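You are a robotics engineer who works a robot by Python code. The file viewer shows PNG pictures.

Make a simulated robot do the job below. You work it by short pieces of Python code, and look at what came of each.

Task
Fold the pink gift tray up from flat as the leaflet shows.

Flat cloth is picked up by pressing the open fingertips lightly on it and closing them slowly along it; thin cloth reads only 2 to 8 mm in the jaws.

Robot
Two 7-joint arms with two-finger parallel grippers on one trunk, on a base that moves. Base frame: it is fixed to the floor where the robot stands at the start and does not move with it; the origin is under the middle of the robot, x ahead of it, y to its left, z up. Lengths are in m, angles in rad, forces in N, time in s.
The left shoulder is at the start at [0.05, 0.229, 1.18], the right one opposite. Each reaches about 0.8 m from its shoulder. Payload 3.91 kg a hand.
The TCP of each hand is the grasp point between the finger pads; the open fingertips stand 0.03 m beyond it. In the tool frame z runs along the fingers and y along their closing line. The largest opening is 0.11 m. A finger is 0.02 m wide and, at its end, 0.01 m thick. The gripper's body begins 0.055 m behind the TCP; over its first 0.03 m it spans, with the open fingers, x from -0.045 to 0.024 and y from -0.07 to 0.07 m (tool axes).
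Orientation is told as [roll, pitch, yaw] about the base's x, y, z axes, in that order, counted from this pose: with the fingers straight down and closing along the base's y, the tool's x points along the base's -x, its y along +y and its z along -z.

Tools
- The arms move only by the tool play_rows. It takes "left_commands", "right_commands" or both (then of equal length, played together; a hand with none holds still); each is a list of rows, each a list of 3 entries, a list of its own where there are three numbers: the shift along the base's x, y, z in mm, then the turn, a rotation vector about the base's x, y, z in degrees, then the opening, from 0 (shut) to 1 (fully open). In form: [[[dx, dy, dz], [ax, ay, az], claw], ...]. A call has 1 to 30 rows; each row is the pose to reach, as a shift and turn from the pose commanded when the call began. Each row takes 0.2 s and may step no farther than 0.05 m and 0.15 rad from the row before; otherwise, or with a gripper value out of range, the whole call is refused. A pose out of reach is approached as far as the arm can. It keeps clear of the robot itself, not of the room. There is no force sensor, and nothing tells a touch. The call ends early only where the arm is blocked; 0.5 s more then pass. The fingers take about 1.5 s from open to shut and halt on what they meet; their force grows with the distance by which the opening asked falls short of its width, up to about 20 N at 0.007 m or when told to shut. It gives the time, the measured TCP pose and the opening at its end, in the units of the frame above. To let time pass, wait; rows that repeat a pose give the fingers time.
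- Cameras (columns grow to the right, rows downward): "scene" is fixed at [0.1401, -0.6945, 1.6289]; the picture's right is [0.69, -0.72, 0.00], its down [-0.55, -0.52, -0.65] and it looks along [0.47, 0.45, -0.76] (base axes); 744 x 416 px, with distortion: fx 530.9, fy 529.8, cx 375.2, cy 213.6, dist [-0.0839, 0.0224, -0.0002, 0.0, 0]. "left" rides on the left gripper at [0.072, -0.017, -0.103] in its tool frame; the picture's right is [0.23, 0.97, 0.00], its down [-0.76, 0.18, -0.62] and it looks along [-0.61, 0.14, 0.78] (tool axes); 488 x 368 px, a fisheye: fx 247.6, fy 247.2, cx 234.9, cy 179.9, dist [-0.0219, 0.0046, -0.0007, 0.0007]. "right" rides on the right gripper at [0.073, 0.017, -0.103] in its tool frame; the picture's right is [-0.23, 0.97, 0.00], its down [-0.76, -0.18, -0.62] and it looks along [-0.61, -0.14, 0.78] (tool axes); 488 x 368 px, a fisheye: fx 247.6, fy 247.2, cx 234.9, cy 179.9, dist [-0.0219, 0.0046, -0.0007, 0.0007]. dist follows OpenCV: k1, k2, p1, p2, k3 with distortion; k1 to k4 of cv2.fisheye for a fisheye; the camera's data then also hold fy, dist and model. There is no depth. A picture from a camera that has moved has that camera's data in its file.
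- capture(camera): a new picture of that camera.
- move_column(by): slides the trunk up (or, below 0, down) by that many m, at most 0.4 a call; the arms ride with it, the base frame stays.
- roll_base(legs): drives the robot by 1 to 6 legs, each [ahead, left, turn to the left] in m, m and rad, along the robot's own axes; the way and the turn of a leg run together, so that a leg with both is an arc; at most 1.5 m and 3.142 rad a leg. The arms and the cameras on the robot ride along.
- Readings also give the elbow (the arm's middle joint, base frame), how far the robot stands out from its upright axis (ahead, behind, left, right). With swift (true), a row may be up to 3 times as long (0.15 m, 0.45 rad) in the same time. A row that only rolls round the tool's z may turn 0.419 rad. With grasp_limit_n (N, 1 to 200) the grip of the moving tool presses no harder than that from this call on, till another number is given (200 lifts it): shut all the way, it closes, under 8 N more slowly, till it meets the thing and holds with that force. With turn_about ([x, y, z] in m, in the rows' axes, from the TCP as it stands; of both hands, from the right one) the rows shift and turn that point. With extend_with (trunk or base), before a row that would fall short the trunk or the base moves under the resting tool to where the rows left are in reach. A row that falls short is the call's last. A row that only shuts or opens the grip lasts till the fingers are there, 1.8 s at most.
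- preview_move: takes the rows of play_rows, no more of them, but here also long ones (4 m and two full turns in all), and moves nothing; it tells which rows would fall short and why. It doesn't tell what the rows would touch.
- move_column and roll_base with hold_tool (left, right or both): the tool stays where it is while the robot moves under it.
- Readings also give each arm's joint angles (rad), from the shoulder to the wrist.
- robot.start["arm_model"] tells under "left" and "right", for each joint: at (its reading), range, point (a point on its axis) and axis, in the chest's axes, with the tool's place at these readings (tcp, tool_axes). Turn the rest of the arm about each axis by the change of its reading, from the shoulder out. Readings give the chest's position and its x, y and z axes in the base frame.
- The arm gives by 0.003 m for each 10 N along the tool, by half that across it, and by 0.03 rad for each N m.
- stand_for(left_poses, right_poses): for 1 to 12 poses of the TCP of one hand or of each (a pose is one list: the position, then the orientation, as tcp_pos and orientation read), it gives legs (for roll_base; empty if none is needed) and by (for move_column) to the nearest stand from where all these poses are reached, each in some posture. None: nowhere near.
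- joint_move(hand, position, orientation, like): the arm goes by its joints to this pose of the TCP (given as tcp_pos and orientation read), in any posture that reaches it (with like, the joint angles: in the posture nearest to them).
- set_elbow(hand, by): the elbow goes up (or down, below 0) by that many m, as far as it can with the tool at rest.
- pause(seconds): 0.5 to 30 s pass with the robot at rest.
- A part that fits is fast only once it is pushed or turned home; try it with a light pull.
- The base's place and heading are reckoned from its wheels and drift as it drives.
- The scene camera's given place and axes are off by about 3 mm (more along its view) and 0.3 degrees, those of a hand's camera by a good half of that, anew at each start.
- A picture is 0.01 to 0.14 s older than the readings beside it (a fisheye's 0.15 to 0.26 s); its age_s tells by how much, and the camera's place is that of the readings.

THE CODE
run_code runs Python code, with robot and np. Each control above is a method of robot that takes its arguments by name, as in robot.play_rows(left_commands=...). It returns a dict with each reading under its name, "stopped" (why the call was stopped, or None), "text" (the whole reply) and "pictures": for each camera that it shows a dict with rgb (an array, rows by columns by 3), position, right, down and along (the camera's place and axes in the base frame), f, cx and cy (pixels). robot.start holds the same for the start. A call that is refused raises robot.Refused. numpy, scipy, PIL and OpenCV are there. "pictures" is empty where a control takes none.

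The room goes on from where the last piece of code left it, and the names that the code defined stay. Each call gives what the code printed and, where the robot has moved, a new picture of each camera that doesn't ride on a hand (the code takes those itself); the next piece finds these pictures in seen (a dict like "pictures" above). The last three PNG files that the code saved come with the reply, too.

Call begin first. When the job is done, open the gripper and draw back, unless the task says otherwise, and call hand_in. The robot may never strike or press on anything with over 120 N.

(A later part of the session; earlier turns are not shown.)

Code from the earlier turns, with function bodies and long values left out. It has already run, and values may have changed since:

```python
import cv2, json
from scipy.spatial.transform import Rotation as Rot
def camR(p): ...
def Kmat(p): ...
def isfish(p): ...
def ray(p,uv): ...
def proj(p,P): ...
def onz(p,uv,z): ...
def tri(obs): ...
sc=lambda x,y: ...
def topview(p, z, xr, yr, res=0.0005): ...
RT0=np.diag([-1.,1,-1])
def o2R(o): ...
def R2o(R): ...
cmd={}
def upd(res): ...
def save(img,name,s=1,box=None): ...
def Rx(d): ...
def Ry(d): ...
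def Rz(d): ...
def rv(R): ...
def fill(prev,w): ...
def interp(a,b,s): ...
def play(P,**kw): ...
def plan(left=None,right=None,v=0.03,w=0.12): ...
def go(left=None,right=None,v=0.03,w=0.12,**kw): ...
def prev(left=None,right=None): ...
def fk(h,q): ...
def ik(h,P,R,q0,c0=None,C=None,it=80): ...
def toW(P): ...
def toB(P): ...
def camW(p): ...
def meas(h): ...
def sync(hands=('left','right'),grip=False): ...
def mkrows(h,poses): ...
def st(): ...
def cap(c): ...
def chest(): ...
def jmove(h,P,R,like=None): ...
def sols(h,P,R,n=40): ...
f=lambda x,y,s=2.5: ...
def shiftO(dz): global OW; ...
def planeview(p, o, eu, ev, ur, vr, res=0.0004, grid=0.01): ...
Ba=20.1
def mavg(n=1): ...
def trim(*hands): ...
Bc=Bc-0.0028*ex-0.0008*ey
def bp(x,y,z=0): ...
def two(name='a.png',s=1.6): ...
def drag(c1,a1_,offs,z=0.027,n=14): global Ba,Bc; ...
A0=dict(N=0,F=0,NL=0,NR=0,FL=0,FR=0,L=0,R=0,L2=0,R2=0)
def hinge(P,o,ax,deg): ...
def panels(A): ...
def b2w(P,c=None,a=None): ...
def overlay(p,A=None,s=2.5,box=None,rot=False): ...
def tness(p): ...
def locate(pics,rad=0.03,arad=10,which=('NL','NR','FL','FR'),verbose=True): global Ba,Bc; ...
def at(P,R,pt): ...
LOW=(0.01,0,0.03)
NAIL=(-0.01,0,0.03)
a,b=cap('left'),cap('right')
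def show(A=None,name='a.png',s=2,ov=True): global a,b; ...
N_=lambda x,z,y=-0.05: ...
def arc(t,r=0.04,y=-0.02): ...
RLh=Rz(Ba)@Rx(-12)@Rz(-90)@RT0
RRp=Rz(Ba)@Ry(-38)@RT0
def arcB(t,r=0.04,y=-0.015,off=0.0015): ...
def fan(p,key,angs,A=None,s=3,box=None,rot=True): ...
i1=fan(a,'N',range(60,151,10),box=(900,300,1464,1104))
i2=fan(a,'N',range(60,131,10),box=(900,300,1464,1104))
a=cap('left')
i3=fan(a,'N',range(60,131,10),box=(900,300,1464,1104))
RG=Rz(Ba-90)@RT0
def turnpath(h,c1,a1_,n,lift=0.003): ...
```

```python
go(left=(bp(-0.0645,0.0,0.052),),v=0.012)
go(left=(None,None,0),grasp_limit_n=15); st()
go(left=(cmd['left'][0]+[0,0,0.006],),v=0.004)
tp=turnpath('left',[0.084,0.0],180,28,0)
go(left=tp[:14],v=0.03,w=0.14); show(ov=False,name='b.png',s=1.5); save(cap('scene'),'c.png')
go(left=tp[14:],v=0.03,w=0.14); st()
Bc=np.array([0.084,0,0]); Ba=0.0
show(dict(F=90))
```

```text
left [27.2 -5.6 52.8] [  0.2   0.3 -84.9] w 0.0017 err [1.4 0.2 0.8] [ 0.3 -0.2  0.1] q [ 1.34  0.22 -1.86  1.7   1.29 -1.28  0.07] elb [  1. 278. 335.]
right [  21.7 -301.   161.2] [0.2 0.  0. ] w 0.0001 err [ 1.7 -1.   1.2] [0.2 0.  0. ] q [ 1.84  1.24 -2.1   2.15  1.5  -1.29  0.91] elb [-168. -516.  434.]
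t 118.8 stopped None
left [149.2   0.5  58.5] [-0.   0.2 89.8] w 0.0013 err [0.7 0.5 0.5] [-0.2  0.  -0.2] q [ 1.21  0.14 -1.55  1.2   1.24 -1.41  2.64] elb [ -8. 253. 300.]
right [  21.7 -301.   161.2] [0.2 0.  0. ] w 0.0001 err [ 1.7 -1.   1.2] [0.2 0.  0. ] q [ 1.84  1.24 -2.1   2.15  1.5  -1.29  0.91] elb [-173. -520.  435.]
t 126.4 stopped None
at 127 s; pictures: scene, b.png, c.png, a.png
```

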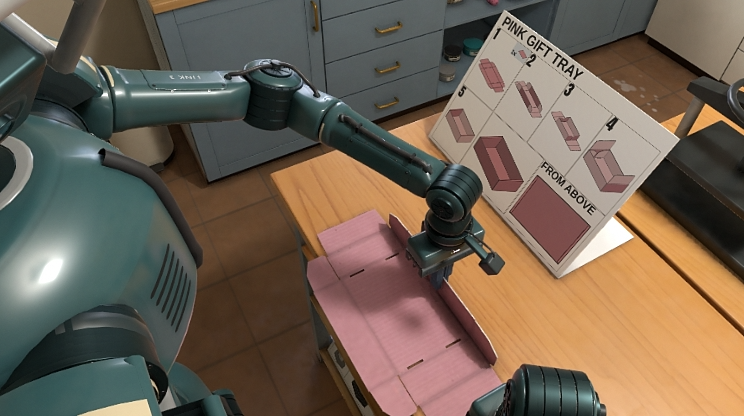

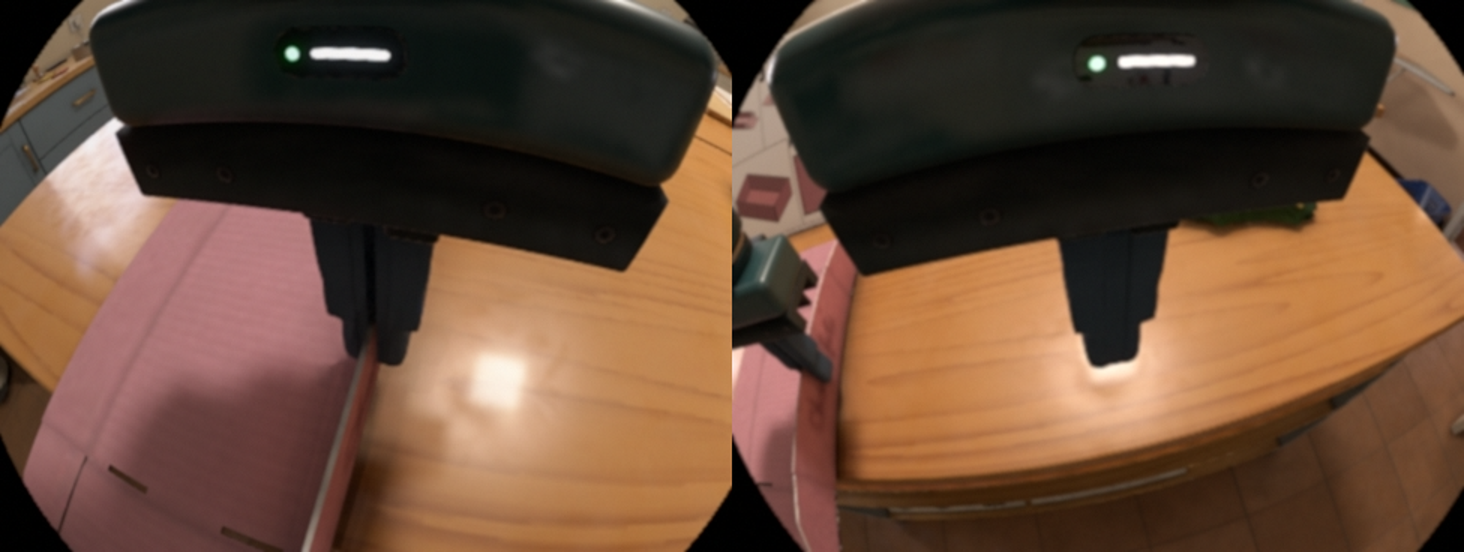

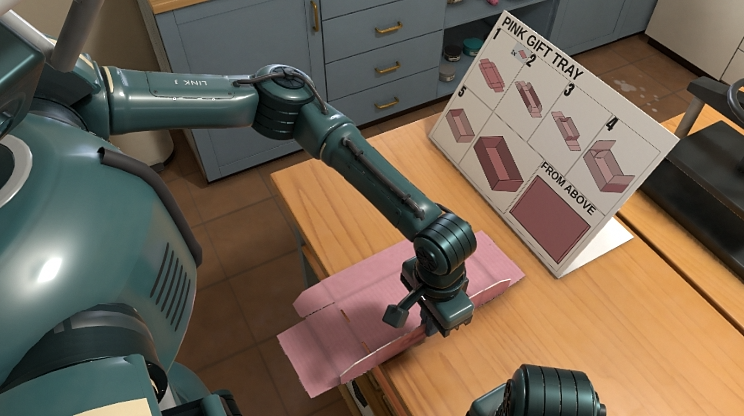

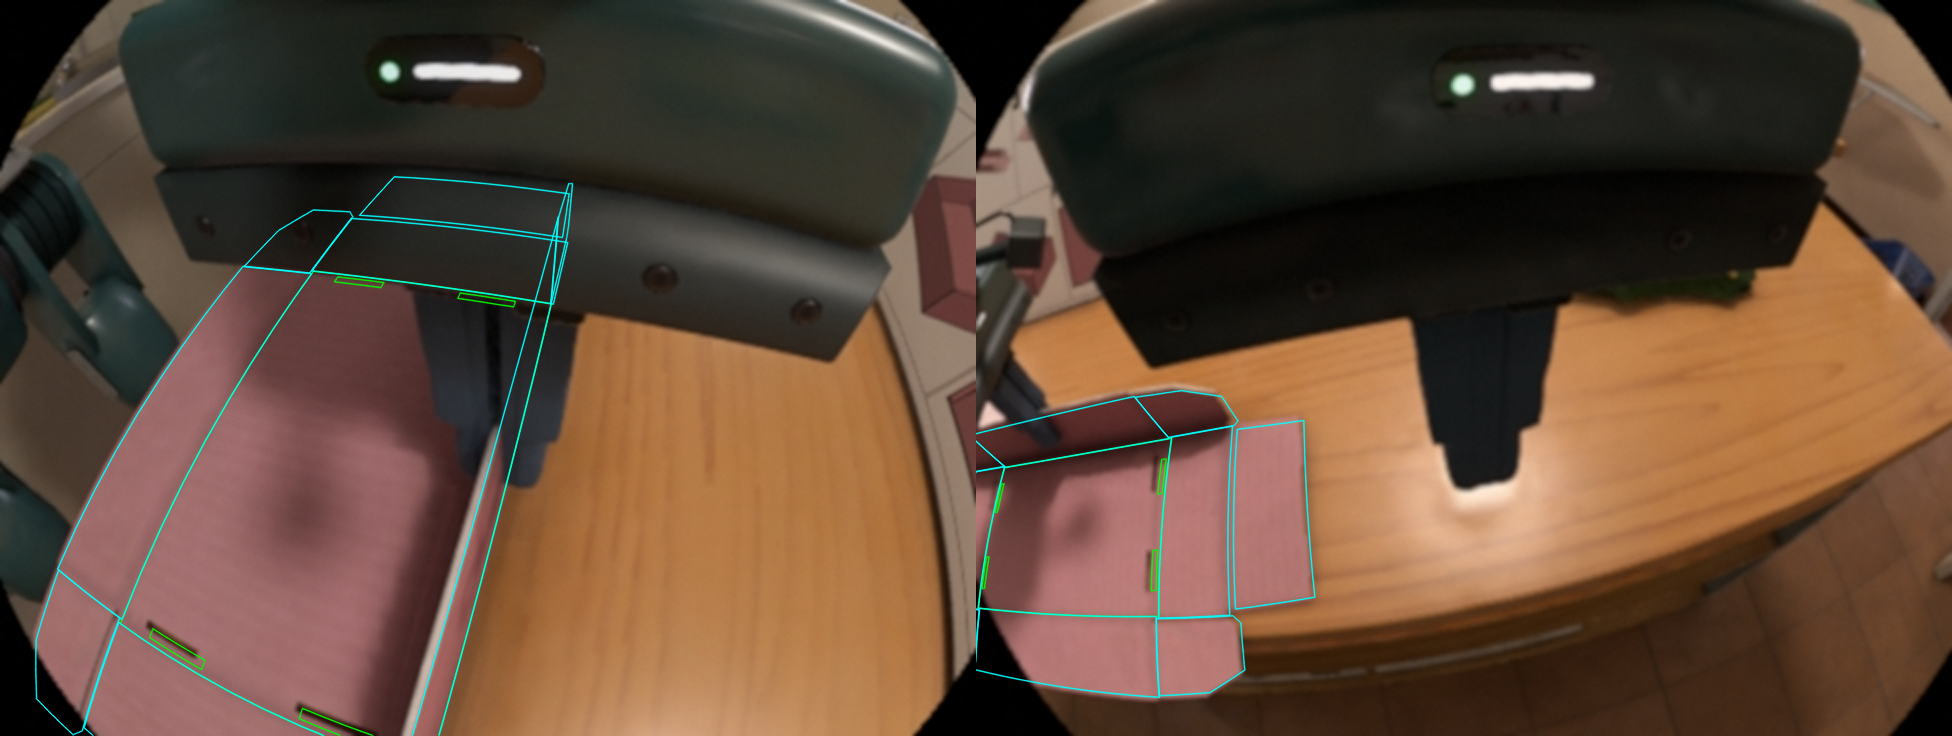

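```python
go(left=(cmd['left'][0]-[0,0,0.006],),v=0.004)
go(left=(None,None,0.3))
go(left=(cmd['left'][0]+[0,0,0.06],),v=0.02)
go(left=[([0.12,0.05,0.13],RT0,1),([0.10,0.05,0.11],Rx(-12)@Rz(-90)@RT0,1)],right=([0.06,-0.16,0.12],RT0,1),w=0.14)
show(); locate([a,b],0.008,4)
save(np.hstack([overlay(a,dict(F=90),s=2,rot=True),overlay(b,dict(F=90),s=2,rot=True)]),'a.png')
```

```text
blank [83.2  3.3 -0.4] score 0.088
at 135 s; pictures: scene, a.png
```

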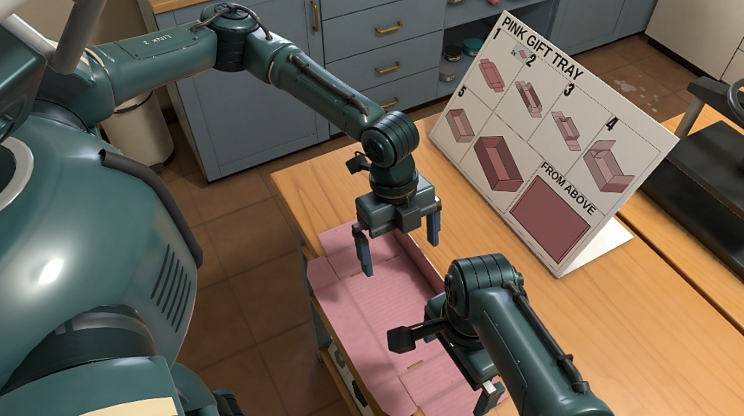

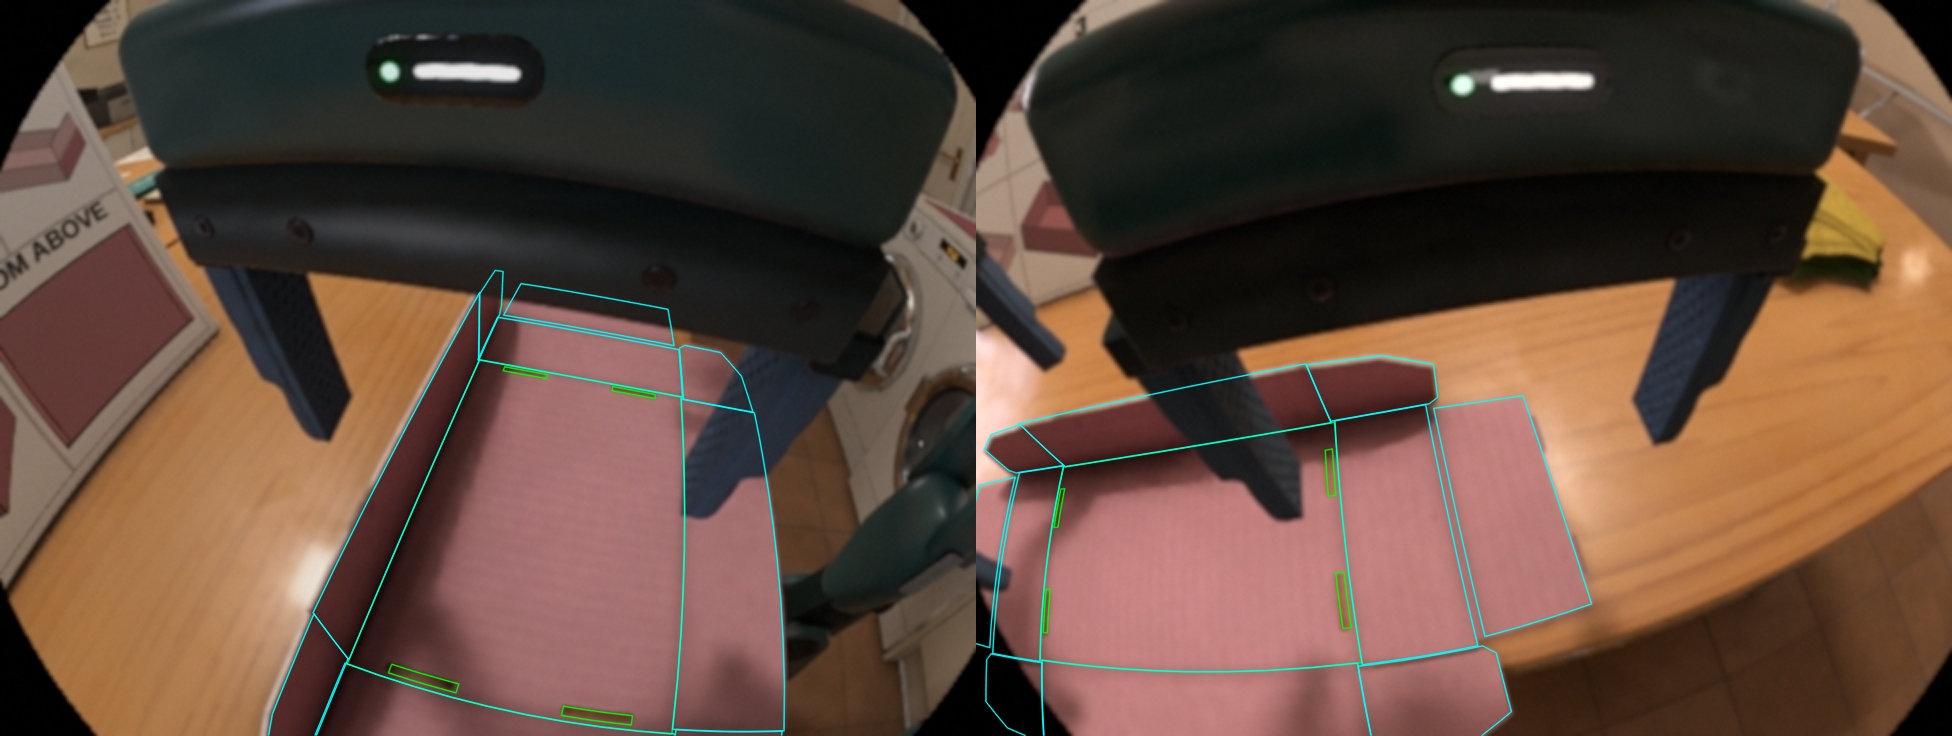

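```python
RLh=Rz(Ba)@Rx(-12)@Rz(-90)@RT0; RRp=Rz(Ba)@Ry(-36)@RT0
NB=lambda x,z,y=-0.02:(at(bp(x,y,z),RRp,NAIL),RRp)
lw=[(at(bp(0.021,0.025,0.07),RLh,LOW),RLh,0.4),(at(bp(0.021,0.025,0.07),RLh,LOW),RLh,0.4),(at(bp(0.021,0.025,0.008),RLh,LOW),RLh,0.4)]
rw=[NB(-0.11,0.09,-0.13)+(0,),NB(-0.127,0.06,-0.04),NB(-0.127,0.02)]
prev(left=lw+[lw[-1]]*5,right=rw+[NB(-0.127,-0.025),NB(-0.097,-0.025),NB(-0.094,0.028),arcB(100,y=-0.02),arcB(137,y=-0.02)])
```

```text
right hand would fall short: row 2 (row 2: joint 4 at its end (1 is at the shoulder); short by 0.008 m and 0.035 rad; another posture of the arm reaches the last pose; with extend_with the robot looks for a place from which the rows are in reach)
at 135 s; pictures: scene
```

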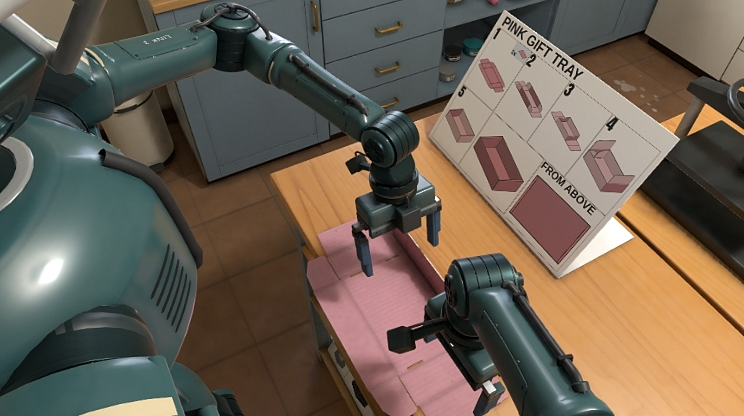

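```python
rw=[NB(-0.06,0.07,-0.1)+(0,),NB(-0.115,0.04,-0.04),NB(-0.127,0.02)]
prev(left=lw+[lw[-1]]*5,right=rw+[NB(-0.127,-0.025),NB(-0.097,-0.025),NB(-0.094,0.028),arcB(100,y=-0.02),arcB(137,y=-0.02)])
ok=go(left=lw,right=rw,v=0.02); trim('left','right')
go(left=(at(bp(0.021,0.025,-0.0045),RLh,LOW),),v=0.004); st()
if ok:
    go(right=[NB(-0.127,-0.025),NB(-0.097,-0.025)],v=0.012)
    go(right=[NB(-0.097,0.0),NB(-0.094,0.028),arcB(60,y=-0.02)],v=0.006); st()
show(dict(N=58,F=89))
```

```text
every row is in reach
left [106.4  23.8  31.1] [  0.2 -12.1 -90.7] w 0.0437 err [ 2.  -0.8  4.2] [-0.1 -0.2 -0.3] q [ 1.2   0.36 -1.69  1.48  1.33 -1.11 -0.44] elb [-24. 320. 306.]
right [-70.3 -15.1  37.1] [  0.1 -36.   -0.1] w 0.0002 err [-0.7  0.6 -1.3] [0.  0.  0.3] q [ 1.18  0.1  -2.18  2.13  0.4  -1.71  2.31] elb [ -10. -240.  287.]
t 140.7 stopped None
left [106.9  24.3  32.2] [  0.1 -12.1 -90.5] w 0.0437 err [ 2.5 -0.3  5.3] [-0.1 -0.1 -0.1] q [ 1.21  0.36 -1.7   1.48  1.34 -1.1  -0.44] elb [-20. 322. 308.]
right [-29.9 -18.   53. ] [ -0.1 -35.7  -0.1] w 0.0002 err [-1.  -2.  -0.3] [-0.   0.3  0.2] q [ 1.28  0.15 -2.13  2.12  0.48 -1.62  2.24] elb [   1. -258.  313.]
t 145.3 stopped None
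at 146 s; pictures: scene, a.png
```

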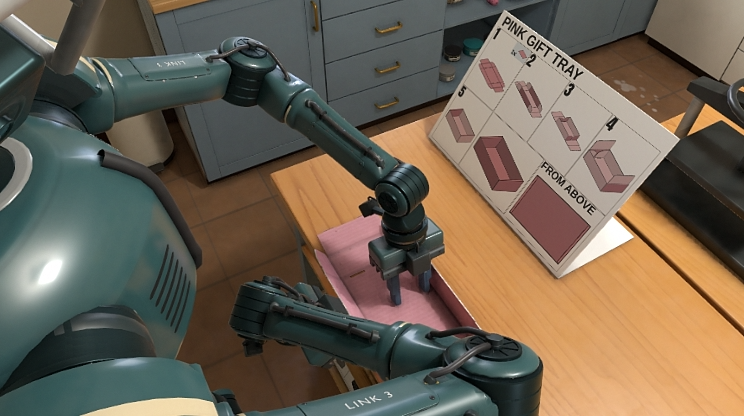

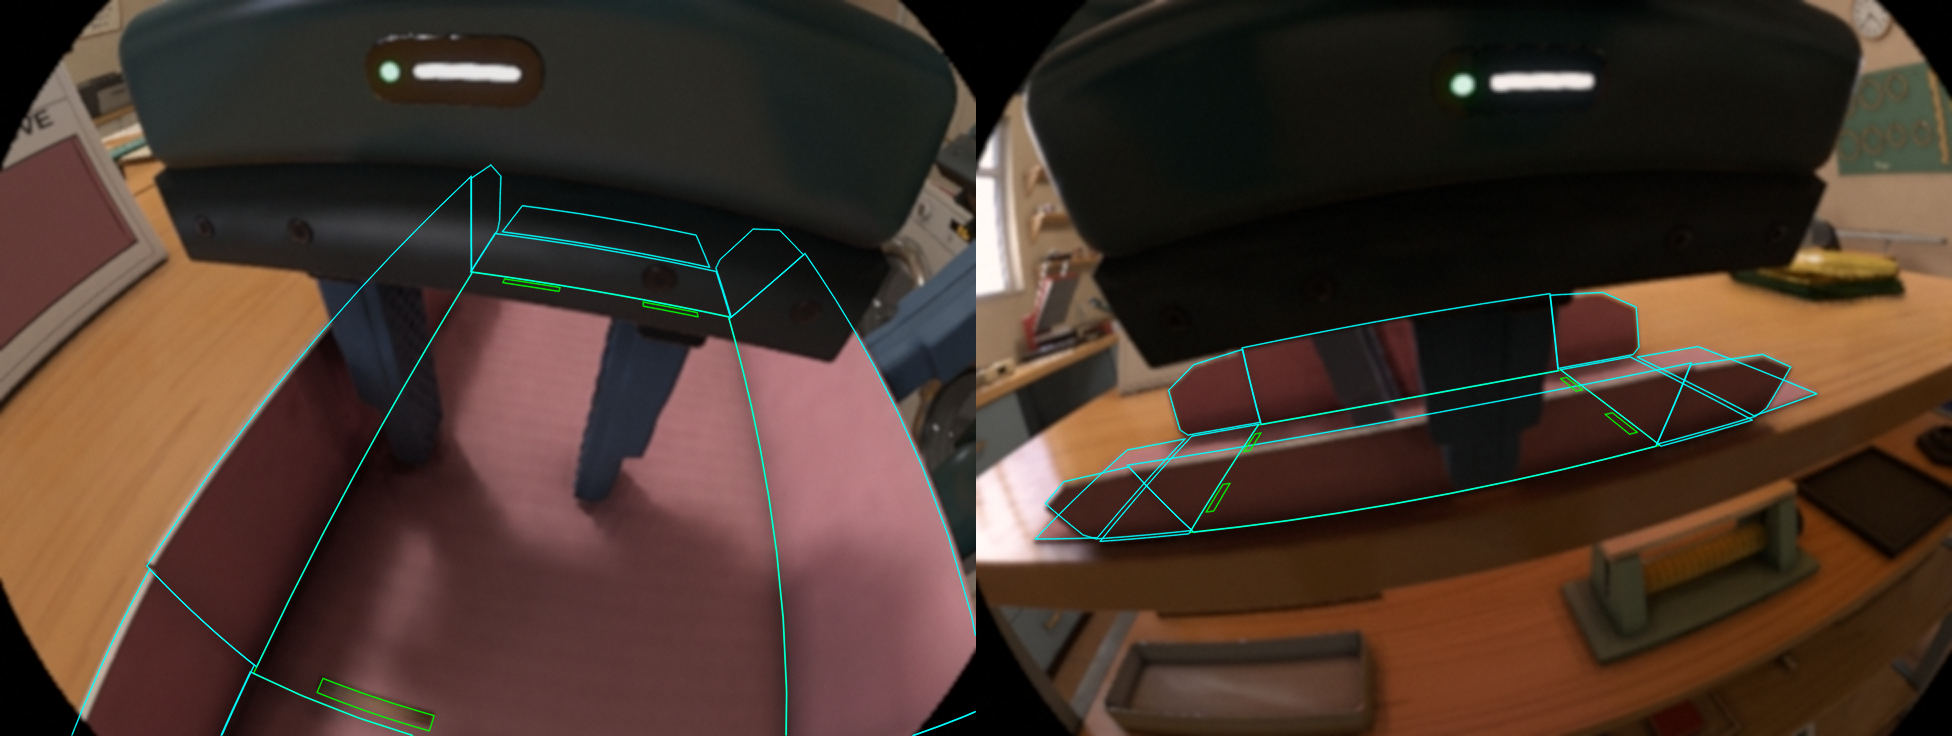

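```python
RRp=Rz(Ba)@Ry(-42)@RT0
def overb(tmax):
    go(right=[arcB(t,y=-0.02) for t in (70,80,95,110,120,tmax-5,tmax)],v=0.007); st()
    upd(robot.pause(seconds=0.5)); a=cap('left'); i1=fan(a,'N',range(60,151,10),box=(800,300,1464,1104))
    go(right=[arcB(t,y=-0.02) for t in (120,105,90,75)]+[NB(-0.1,0.04)],v=0.008)
    upd(robot.pause(seconds=1)); a=cap('left'); i2=fan(a,'N',range(60,131,10),box=(800,300,1464,1104))
    save(np.hstack([i1,i2]),'a.png')
overb(134)
```

```text
left [106.9  24.3  32.2] [  0.1 -12.2 -90.5] w 0.0437 err [ 2.5 -0.3  5.3] [-0.2 -0.1 -0.1] q [ 1.21  0.36 -1.7   1.48  1.34 -1.1  -0.44] elb [-20. 320. 304.]
right [ 16.9 -15.2  47. ] [  0.2 -41.7  -0.4] w 0.0002 err [-0.4  1.1  0.6] [0.1 0.3 0.1] q [ 1.3   0.16 -2.16  2.01  0.39 -1.56  2.21] elb [   3. -262.  321.]
t 148.1 stopped None
at 152 s; pictures: scene, a.png
```

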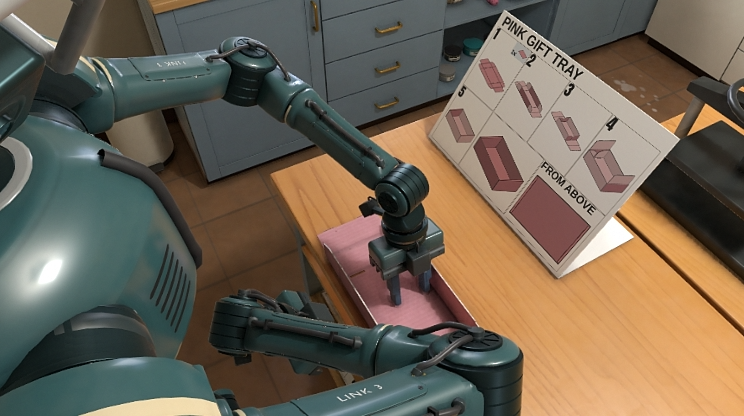

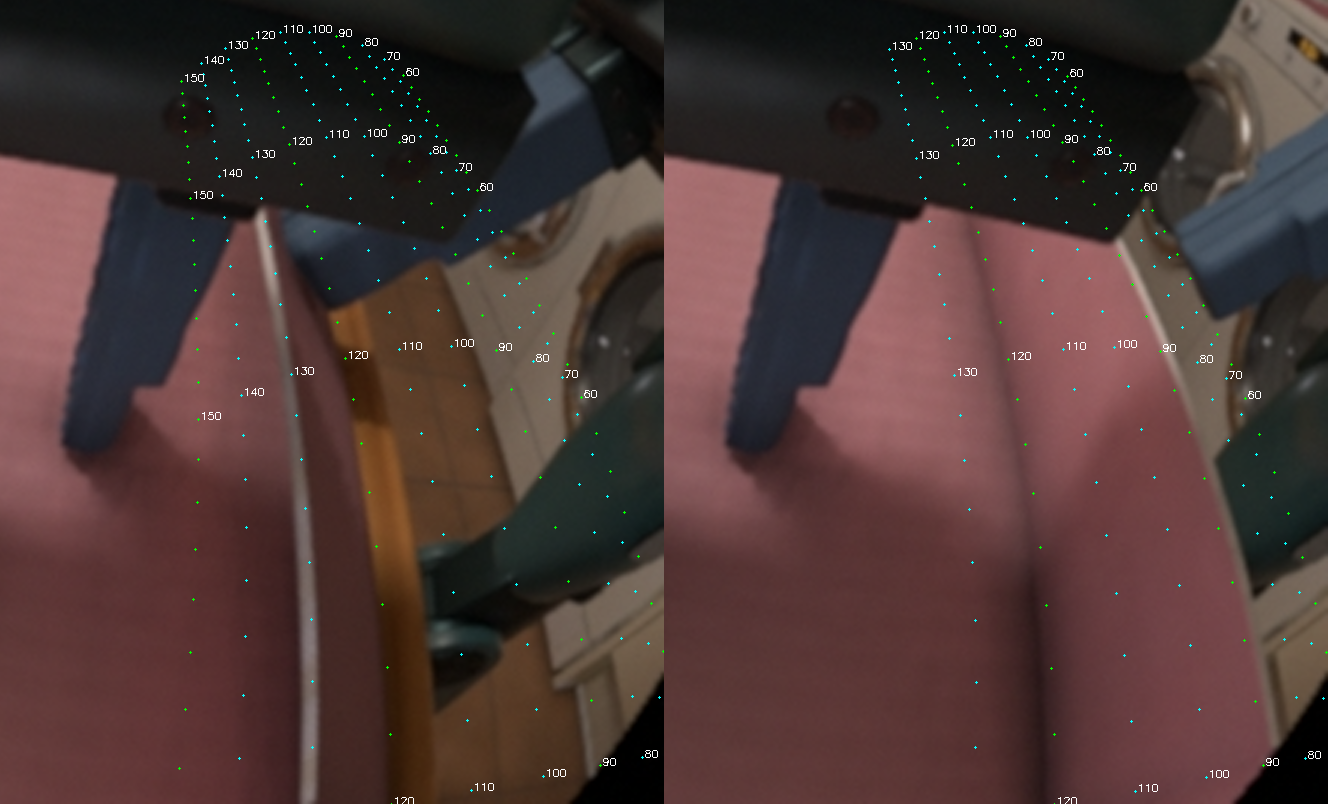

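```python
go(left=(at(bp(0.021,0.025,0.012),RLh,LOW),),v=0.006)
go(left=(at(bp(0.0,0.045,0.012),RLh,LOW),RLh,0.7),v=0.01)
go(right=[NB(-0.1,0.08),NB(-0.08,0.09,-0.12)])
def tipc(R,n):
    return max((R@np.array([sx*0.01,sy*0.009,0]))@n for sx in(-1,1) for sy in(-1,1))
def earpose(key,t,r=0.042,z=0.014,back=0.0):
    sx=-1 if key[0]=='N' else 1; sy=1 if key[1]=='L' else -1; th=np.radians(t)
    d=np.array([-sx*np.sin(th),sy*np.cos(th),0]); n=np.array([-sx*np.cos(th),-sy*np.sin(th),0])
    yaw=-sy*90+0.5*(t-90)*(sx*sy)
    tilt=Rot.from_rotvec(np.cross(n,[0,0,1])*np.radians(12)).as_matrix()
    R=tilt@Rz(yaw)@RT0
    P=np.array([sx*0.065,sy*0.0985,z])+r*d-(tipc(R,n)+0.00075+back)*n
    R=Rz(Ba)@R
    return (at(bp(*P),R,(0,0,0.03)),R)
for k in('NR','FR'):
    for t in(0,90,130):
        P,R=earpose(k,t); print(k,t,P.round(3),R[:,2].round(2),R[:,0].round(2))
up=lambda w,dz:(w[0]+[0,0,dz],)+tuple(w[1:])
go(right=up(earpose('NR',0,back=0.01),0.065))
show(dict(N=89,F=89))
prev(right=[earpose('NR',t) for t in(0,45,90,133)])
```

```text
NR 0 [-0.003 -0.137  0.043] [ 0.21 -0.   -0.98] [-0.7  -0.7  -0.15]
NR 90 [ 0.059 -0.112  0.043] [ 0.    0.21 -0.98] [-0.01 -0.98 -0.21]
NR 130 [ 0.062 -0.083  0.043] [-0.13  0.16 -0.98] [ 0.32 -0.93 -0.2 ]
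FR 0 [ 0.167 -0.138  0.043] [-0.21  0.   -0.98] [ 0.69 -0.71 -0.15]
FR 90 [ 0.105 -0.112  0.043] [ 0.    0.21 -0.98] [-0.01 -0.98 -0.21]
FR 130 [ 0.103 -0.083  0.043] [ 0.13  0.16 -0.98] [-0.33 -0.92 -0.2 ]
every row is in reach
at 158 s; pictures: scene, a.png
```

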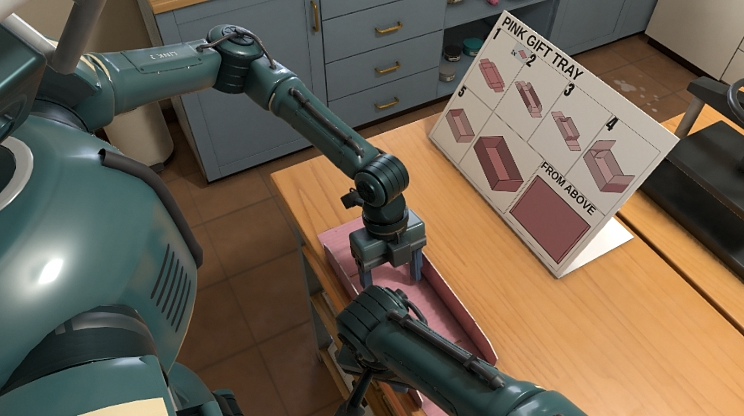

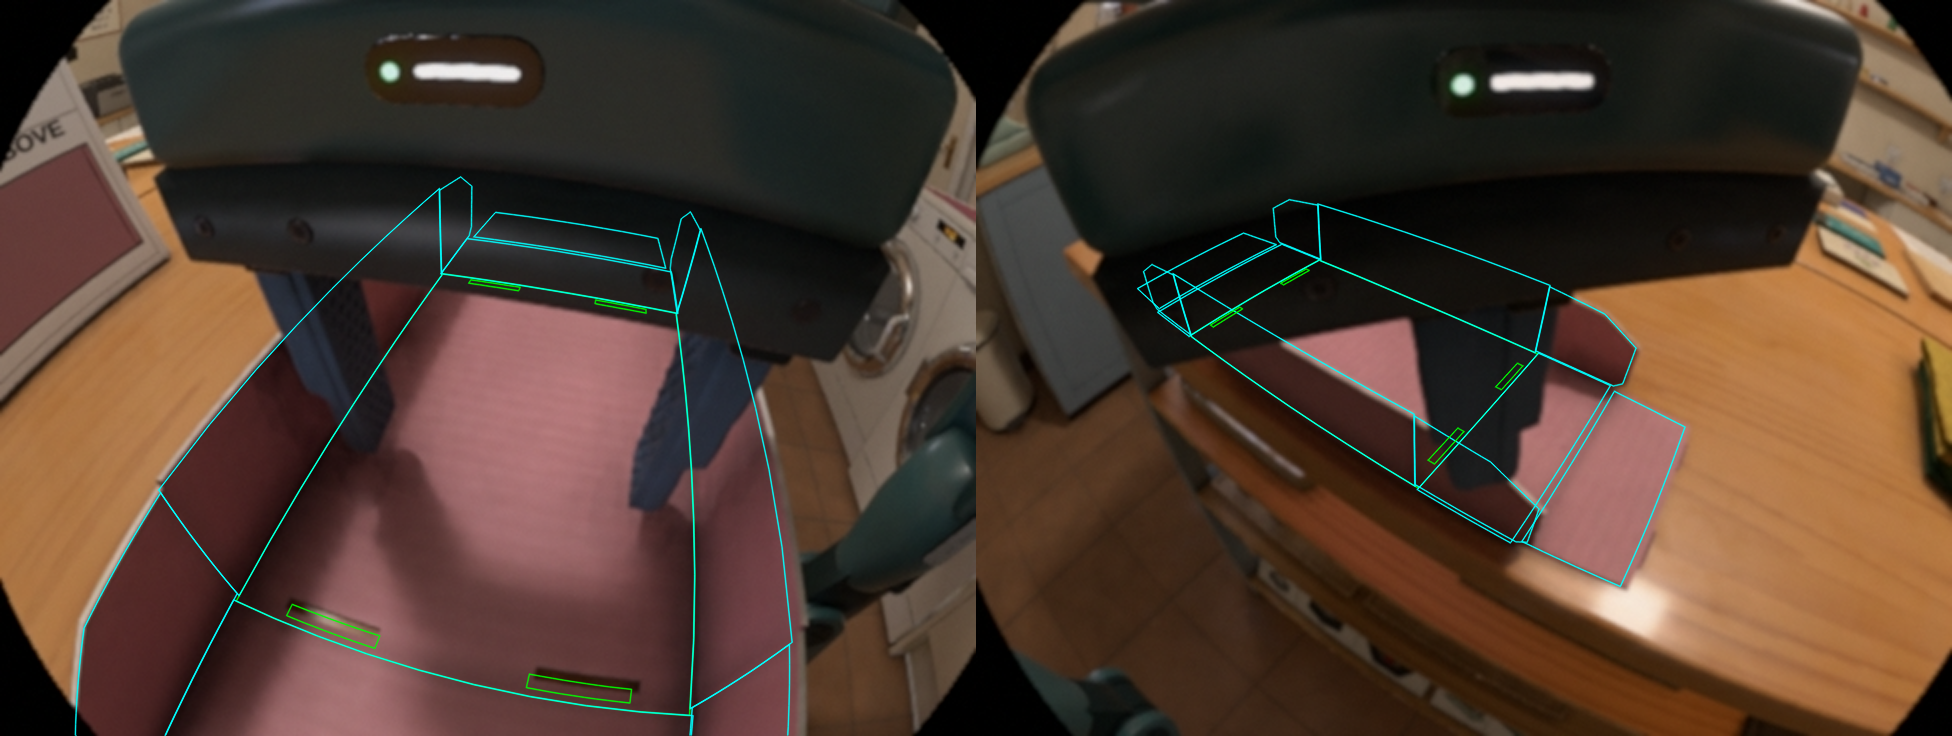

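```python
Bc=np.array([0.0826,0.0018,0])
trim('left','right')
go(left=(at(bp(0.0,0.045,-0.004),RLh,LOW),),v=0.004)
go(right=earpose('NR',0,back=0.01),v=0.015)
go(right=[earpose('NR',t) for t in range(0,91,10)],v=0.008); st()
show(dict(N=89,F=89,NR=90))
go(right=[earpose('NR',t) for t in (100,110,120,128)],v=0.008)
show(dict(N=89,F=89,NR=128),'b.png')
go(right=[earpose('NR',t) for t in (110,95,80,65,55)],v=0.01)
go(right=up(earpose('NR',55),0.06),v=0.015)
go(right=(bp(0,-0.115,0.11),Rz(Ba+90)@RT0,1))
show(dict(N=89,F=89,NR=85),'c.png')
```

```text
left [83.1 42.  32.1] [  0.1 -11.9 -90.7] w 0.077 err [ 0.2 -1.2  4.7] [ 0.1 -0.1 -0.3] q [ 1.21  0.44 -1.72  1.61  1.3  -1.1  -0.38] elb [-32. 345. 308.]
right [  56.4 -113.5   43.7] [ -0.2 -11.7  89.7] w 0.0002 err [-2.5 -0.2  0.4] [-0.3 -0.2  0.1] q [ 1.54  0.61 -2.14  1.84  1.42 -0.82 -0.29] elb [ -27. -391.  392.]
t 166.4 stopped None
at 174 s; pictures: scene, a.png, b.png, c.png
```

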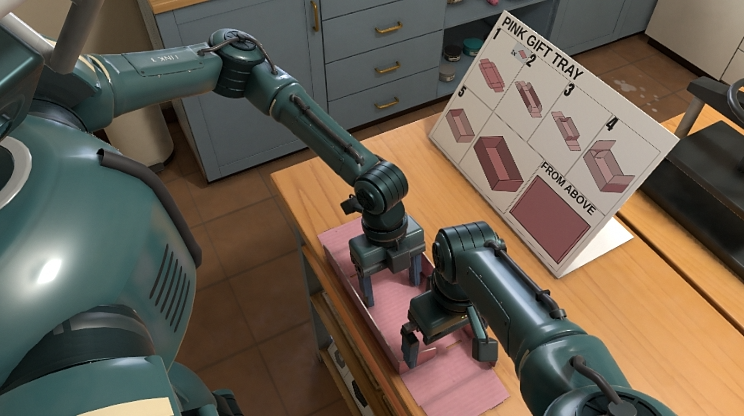

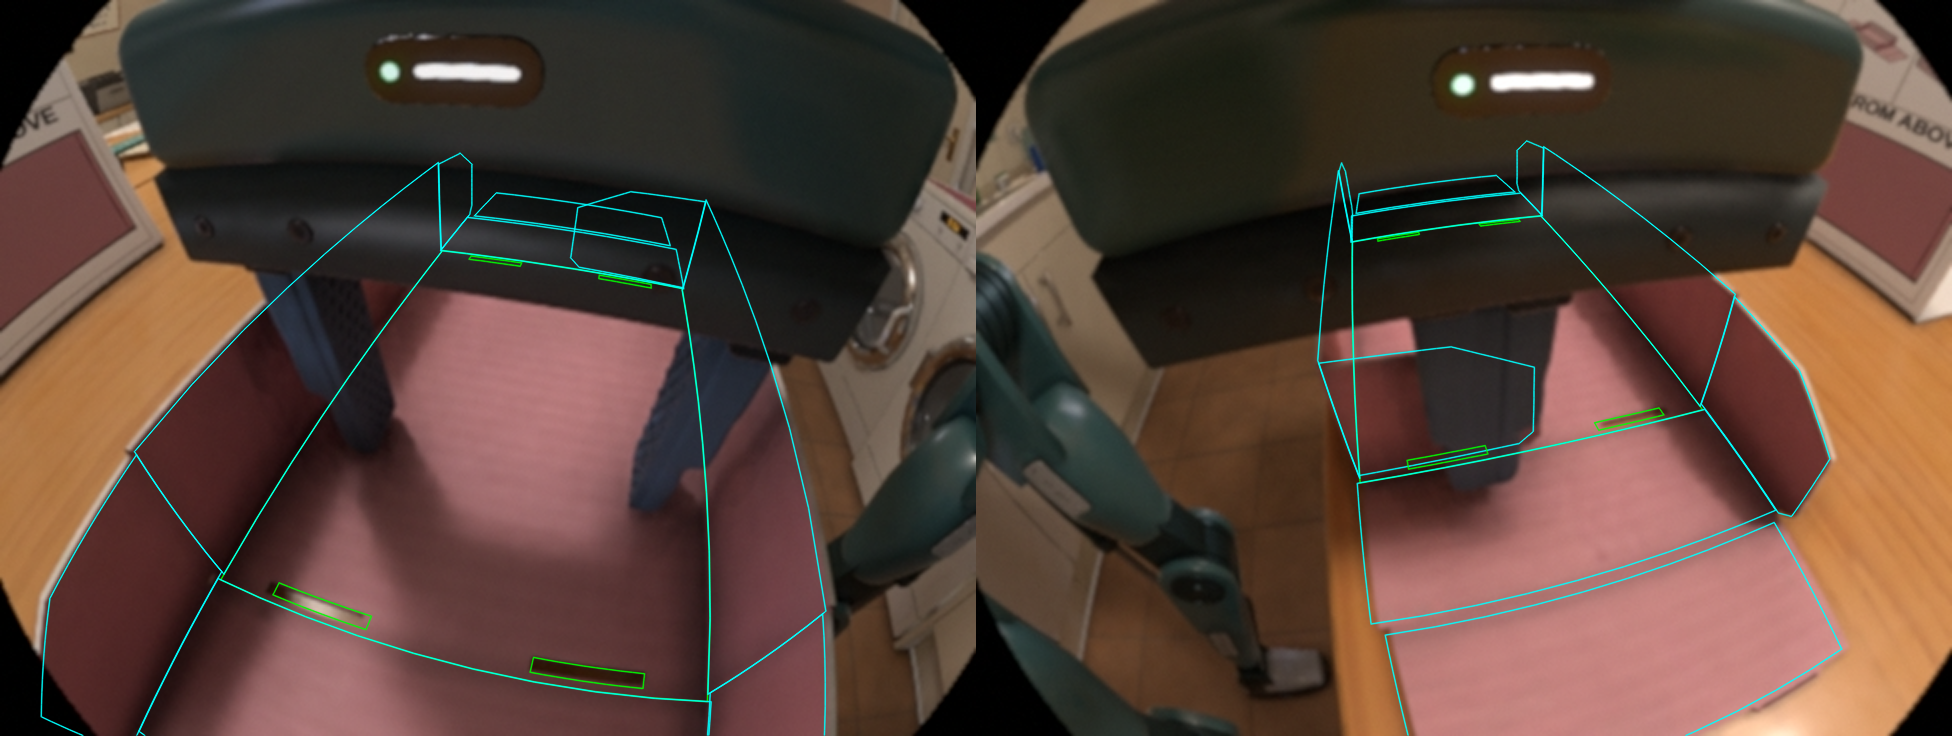

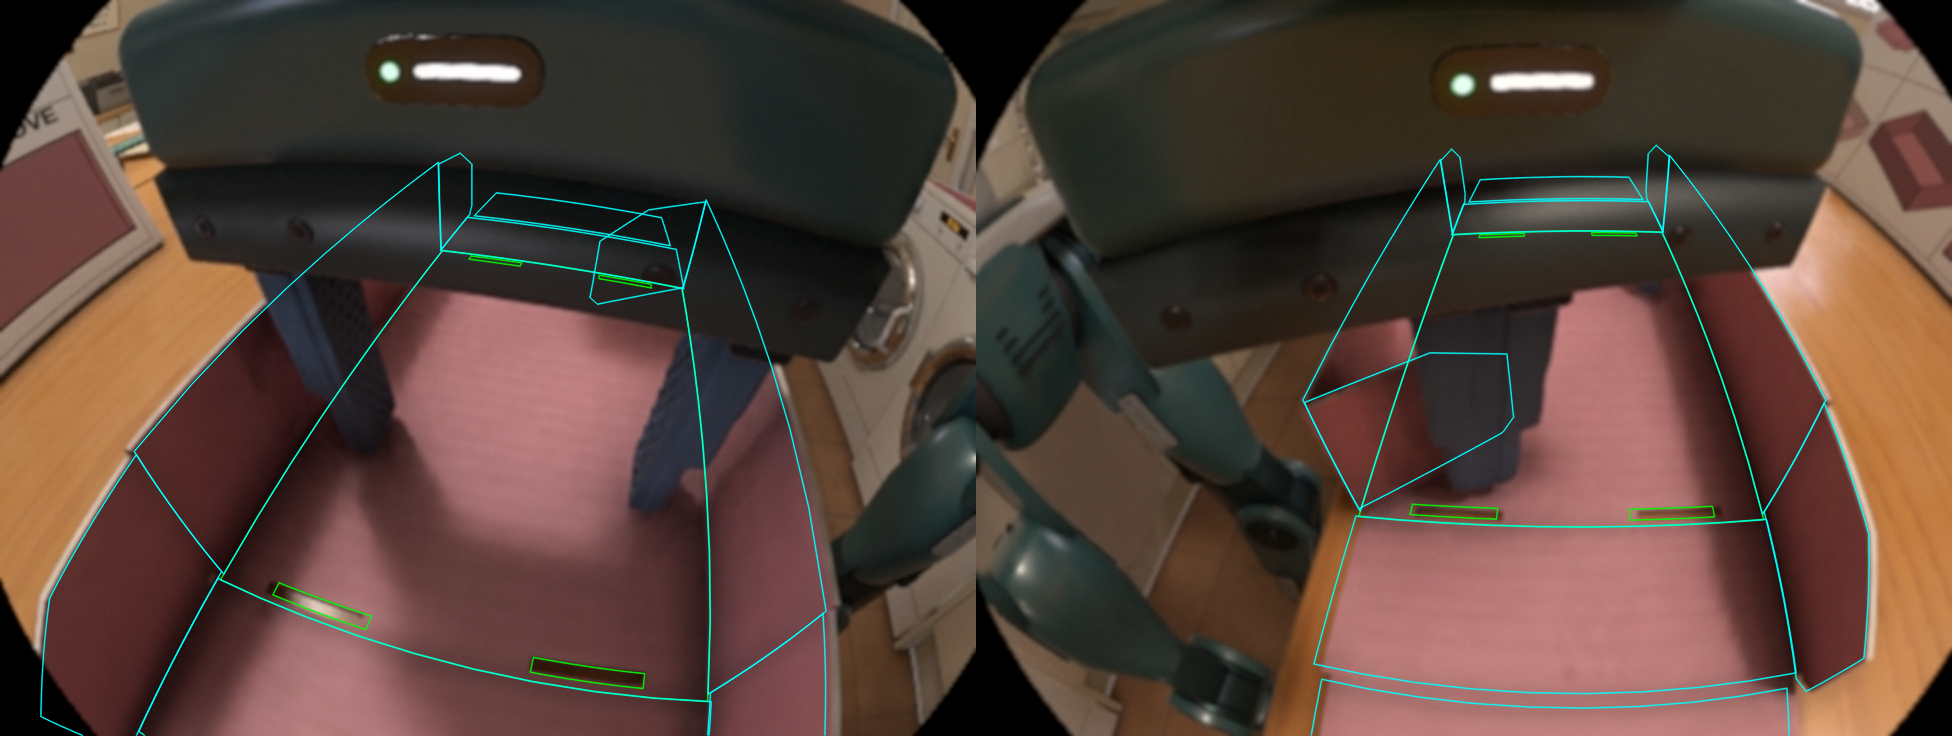

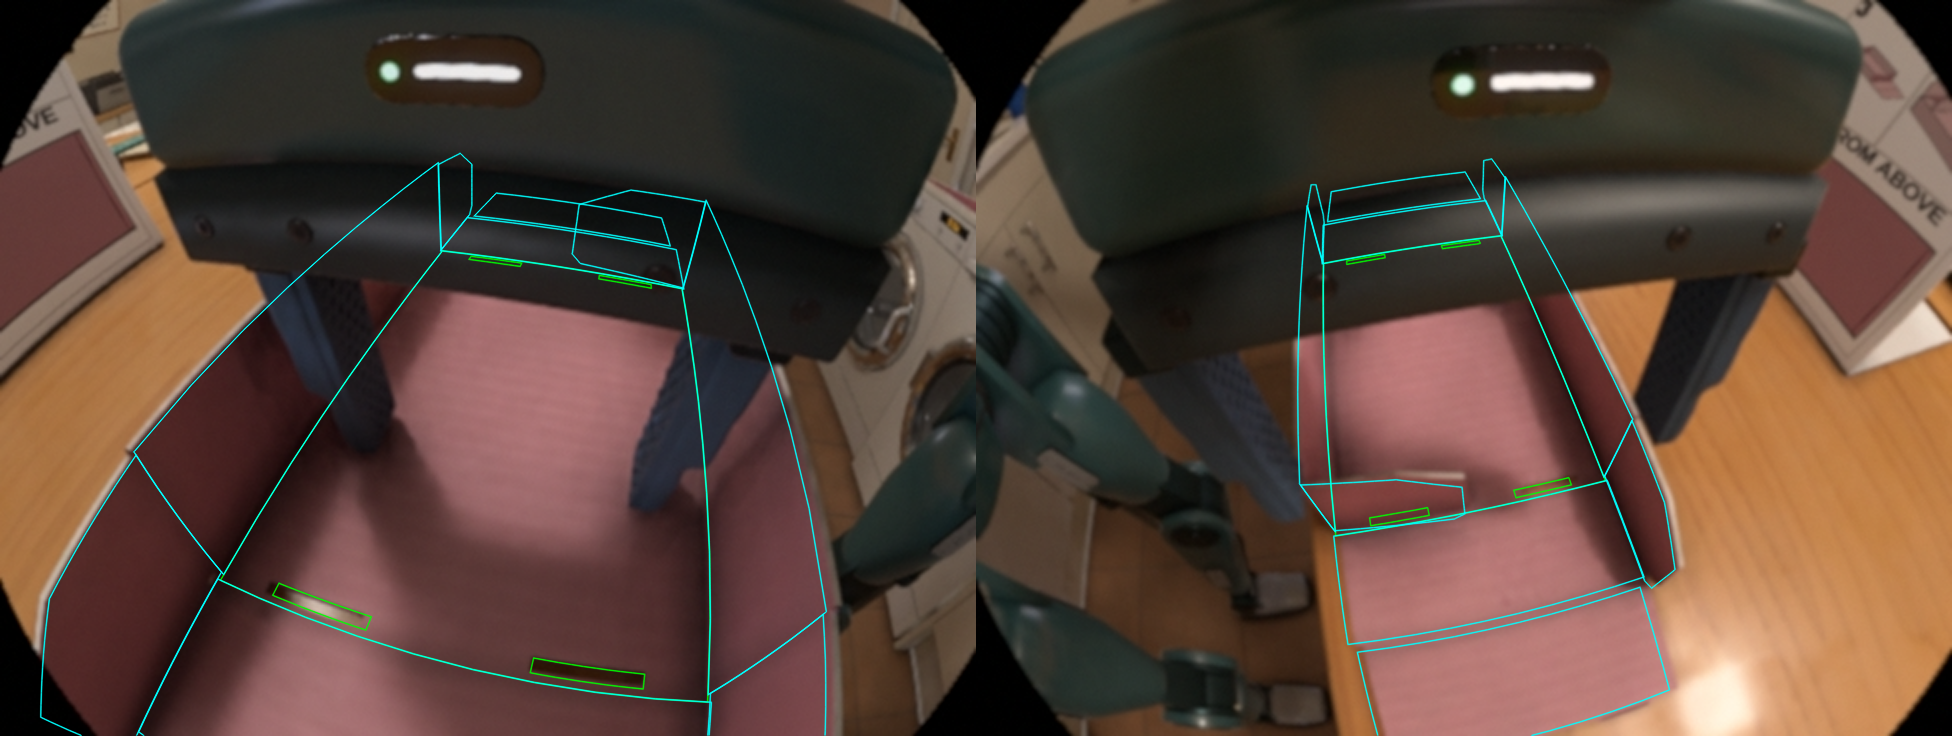

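```python
def foldear(h,key,tmax,t0=0):
    G=lambda w,**k:go(**{h:w},**k)
    G((None,None,0))
    if not G(up(earpose(key,t0,back=0.01),0.065)): return
    trim(h)
    G(earpose(key,t0,back=0.01),v=0.015)
    G([earpose(key,t) for t in list(range(t0,tmax-4,10))+[tmax]],v=0.008); st()
    upd(robot.pause(seconds=0.5))
    G([earpose(key,t) for t in (110,95,80,65,55)],v=0.01)
    G(up(earpose(key,55),0.06),v=0.015)
def lookend(h,A,name='a.png',y=0.095,z=0.11):
    sy=1 if h=='left' else -1
    go(**{h:(bp(0,sy*y,z),Rz(Ba)@Rx(sy*8)@Rz(-sy*90)@RT0,1)}); upd(robot.pause(seconds=0.5))
    c=cap(h); save(np.hstack([overlay(c,A,s=3,rot=True,box=(90,0,400,230)),cv2.resize(c['rgb'][:230,90:400],None,fx=3,fy=3,interpolation=cv2.INTER_CUBIC)[::-1,::-1]]),name); return c
foldear('right','FR',127)
b=lookend('right',dict(N=87,F=88,NR=88,FR=88),y=0.115)
```

```text
left [82.  42.2 32.9] [  0.1 -11.9 -90.7] w 0.077 err [-0.9 -1.   5.5] [ 0.1 -0.1 -0.3] q [ 1.21  0.44 -1.72  1.61  1.3  -1.09 -0.38] elb [-29. 347. 309.]
right [101.6 -86.9  41.5] [ -3.8 -11.3  71.6] w 0.0001 err [-0.4 -0.2 -1.8] [-0.   0.1  0.1] q [ 1.5   0.49 -2.1   1.72  1.31 -0.84  0.12] elb [ -11. -359.  383.]
t 185.3 stopped None
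at 191 s; pictures: scene, a.png
```

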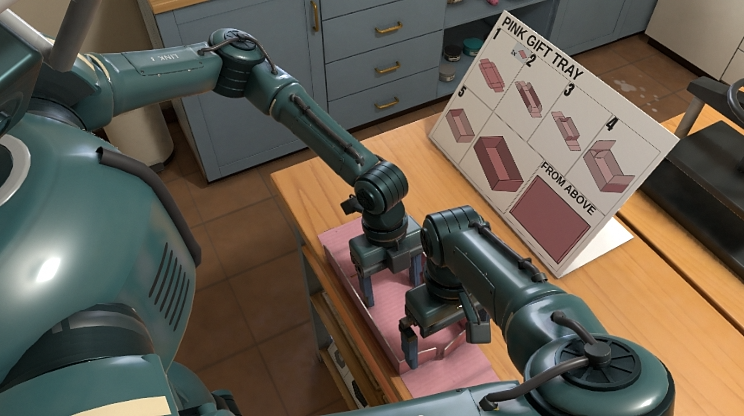

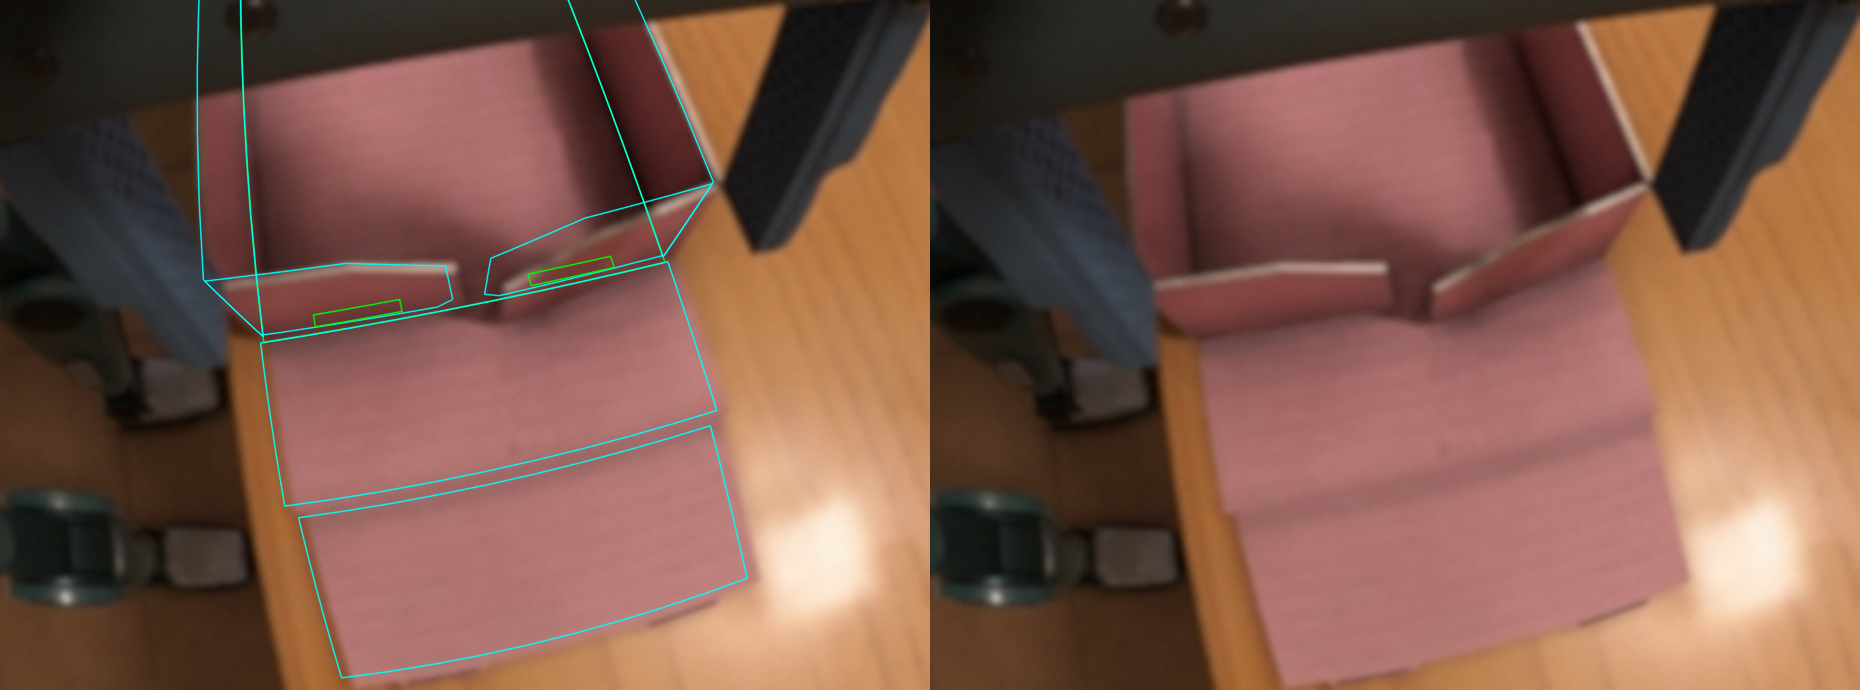

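```python
foldear('right','FR',135,t0=60)
b=lookend('right',dict(N=87,F=88,NR=88,FR=88),y=0.115)
```

```text
left [82.  42.  32.9] [  0.1 -11.9 -90.7] w 0.077 err [-0.8 -1.2  5.5] [ 0.1 -0.1 -0.3] q [ 1.2   0.44 -1.73  1.6   1.3  -1.08 -0.39] elb [-31. 342. 311.]
right [103.6 -83.   44. ] [ -4.6 -11.1  67.9] w 0.0 err [-0.1 -2.1  0.7] [ 0.  -0.   0.3] q [ 1.48  0.47 -2.08  1.71  1.26 -0.86  0.22] elb [  -8. -355.  383.]
t 200.4 stopped None
at 206 s; pictures: scene, a.png
```

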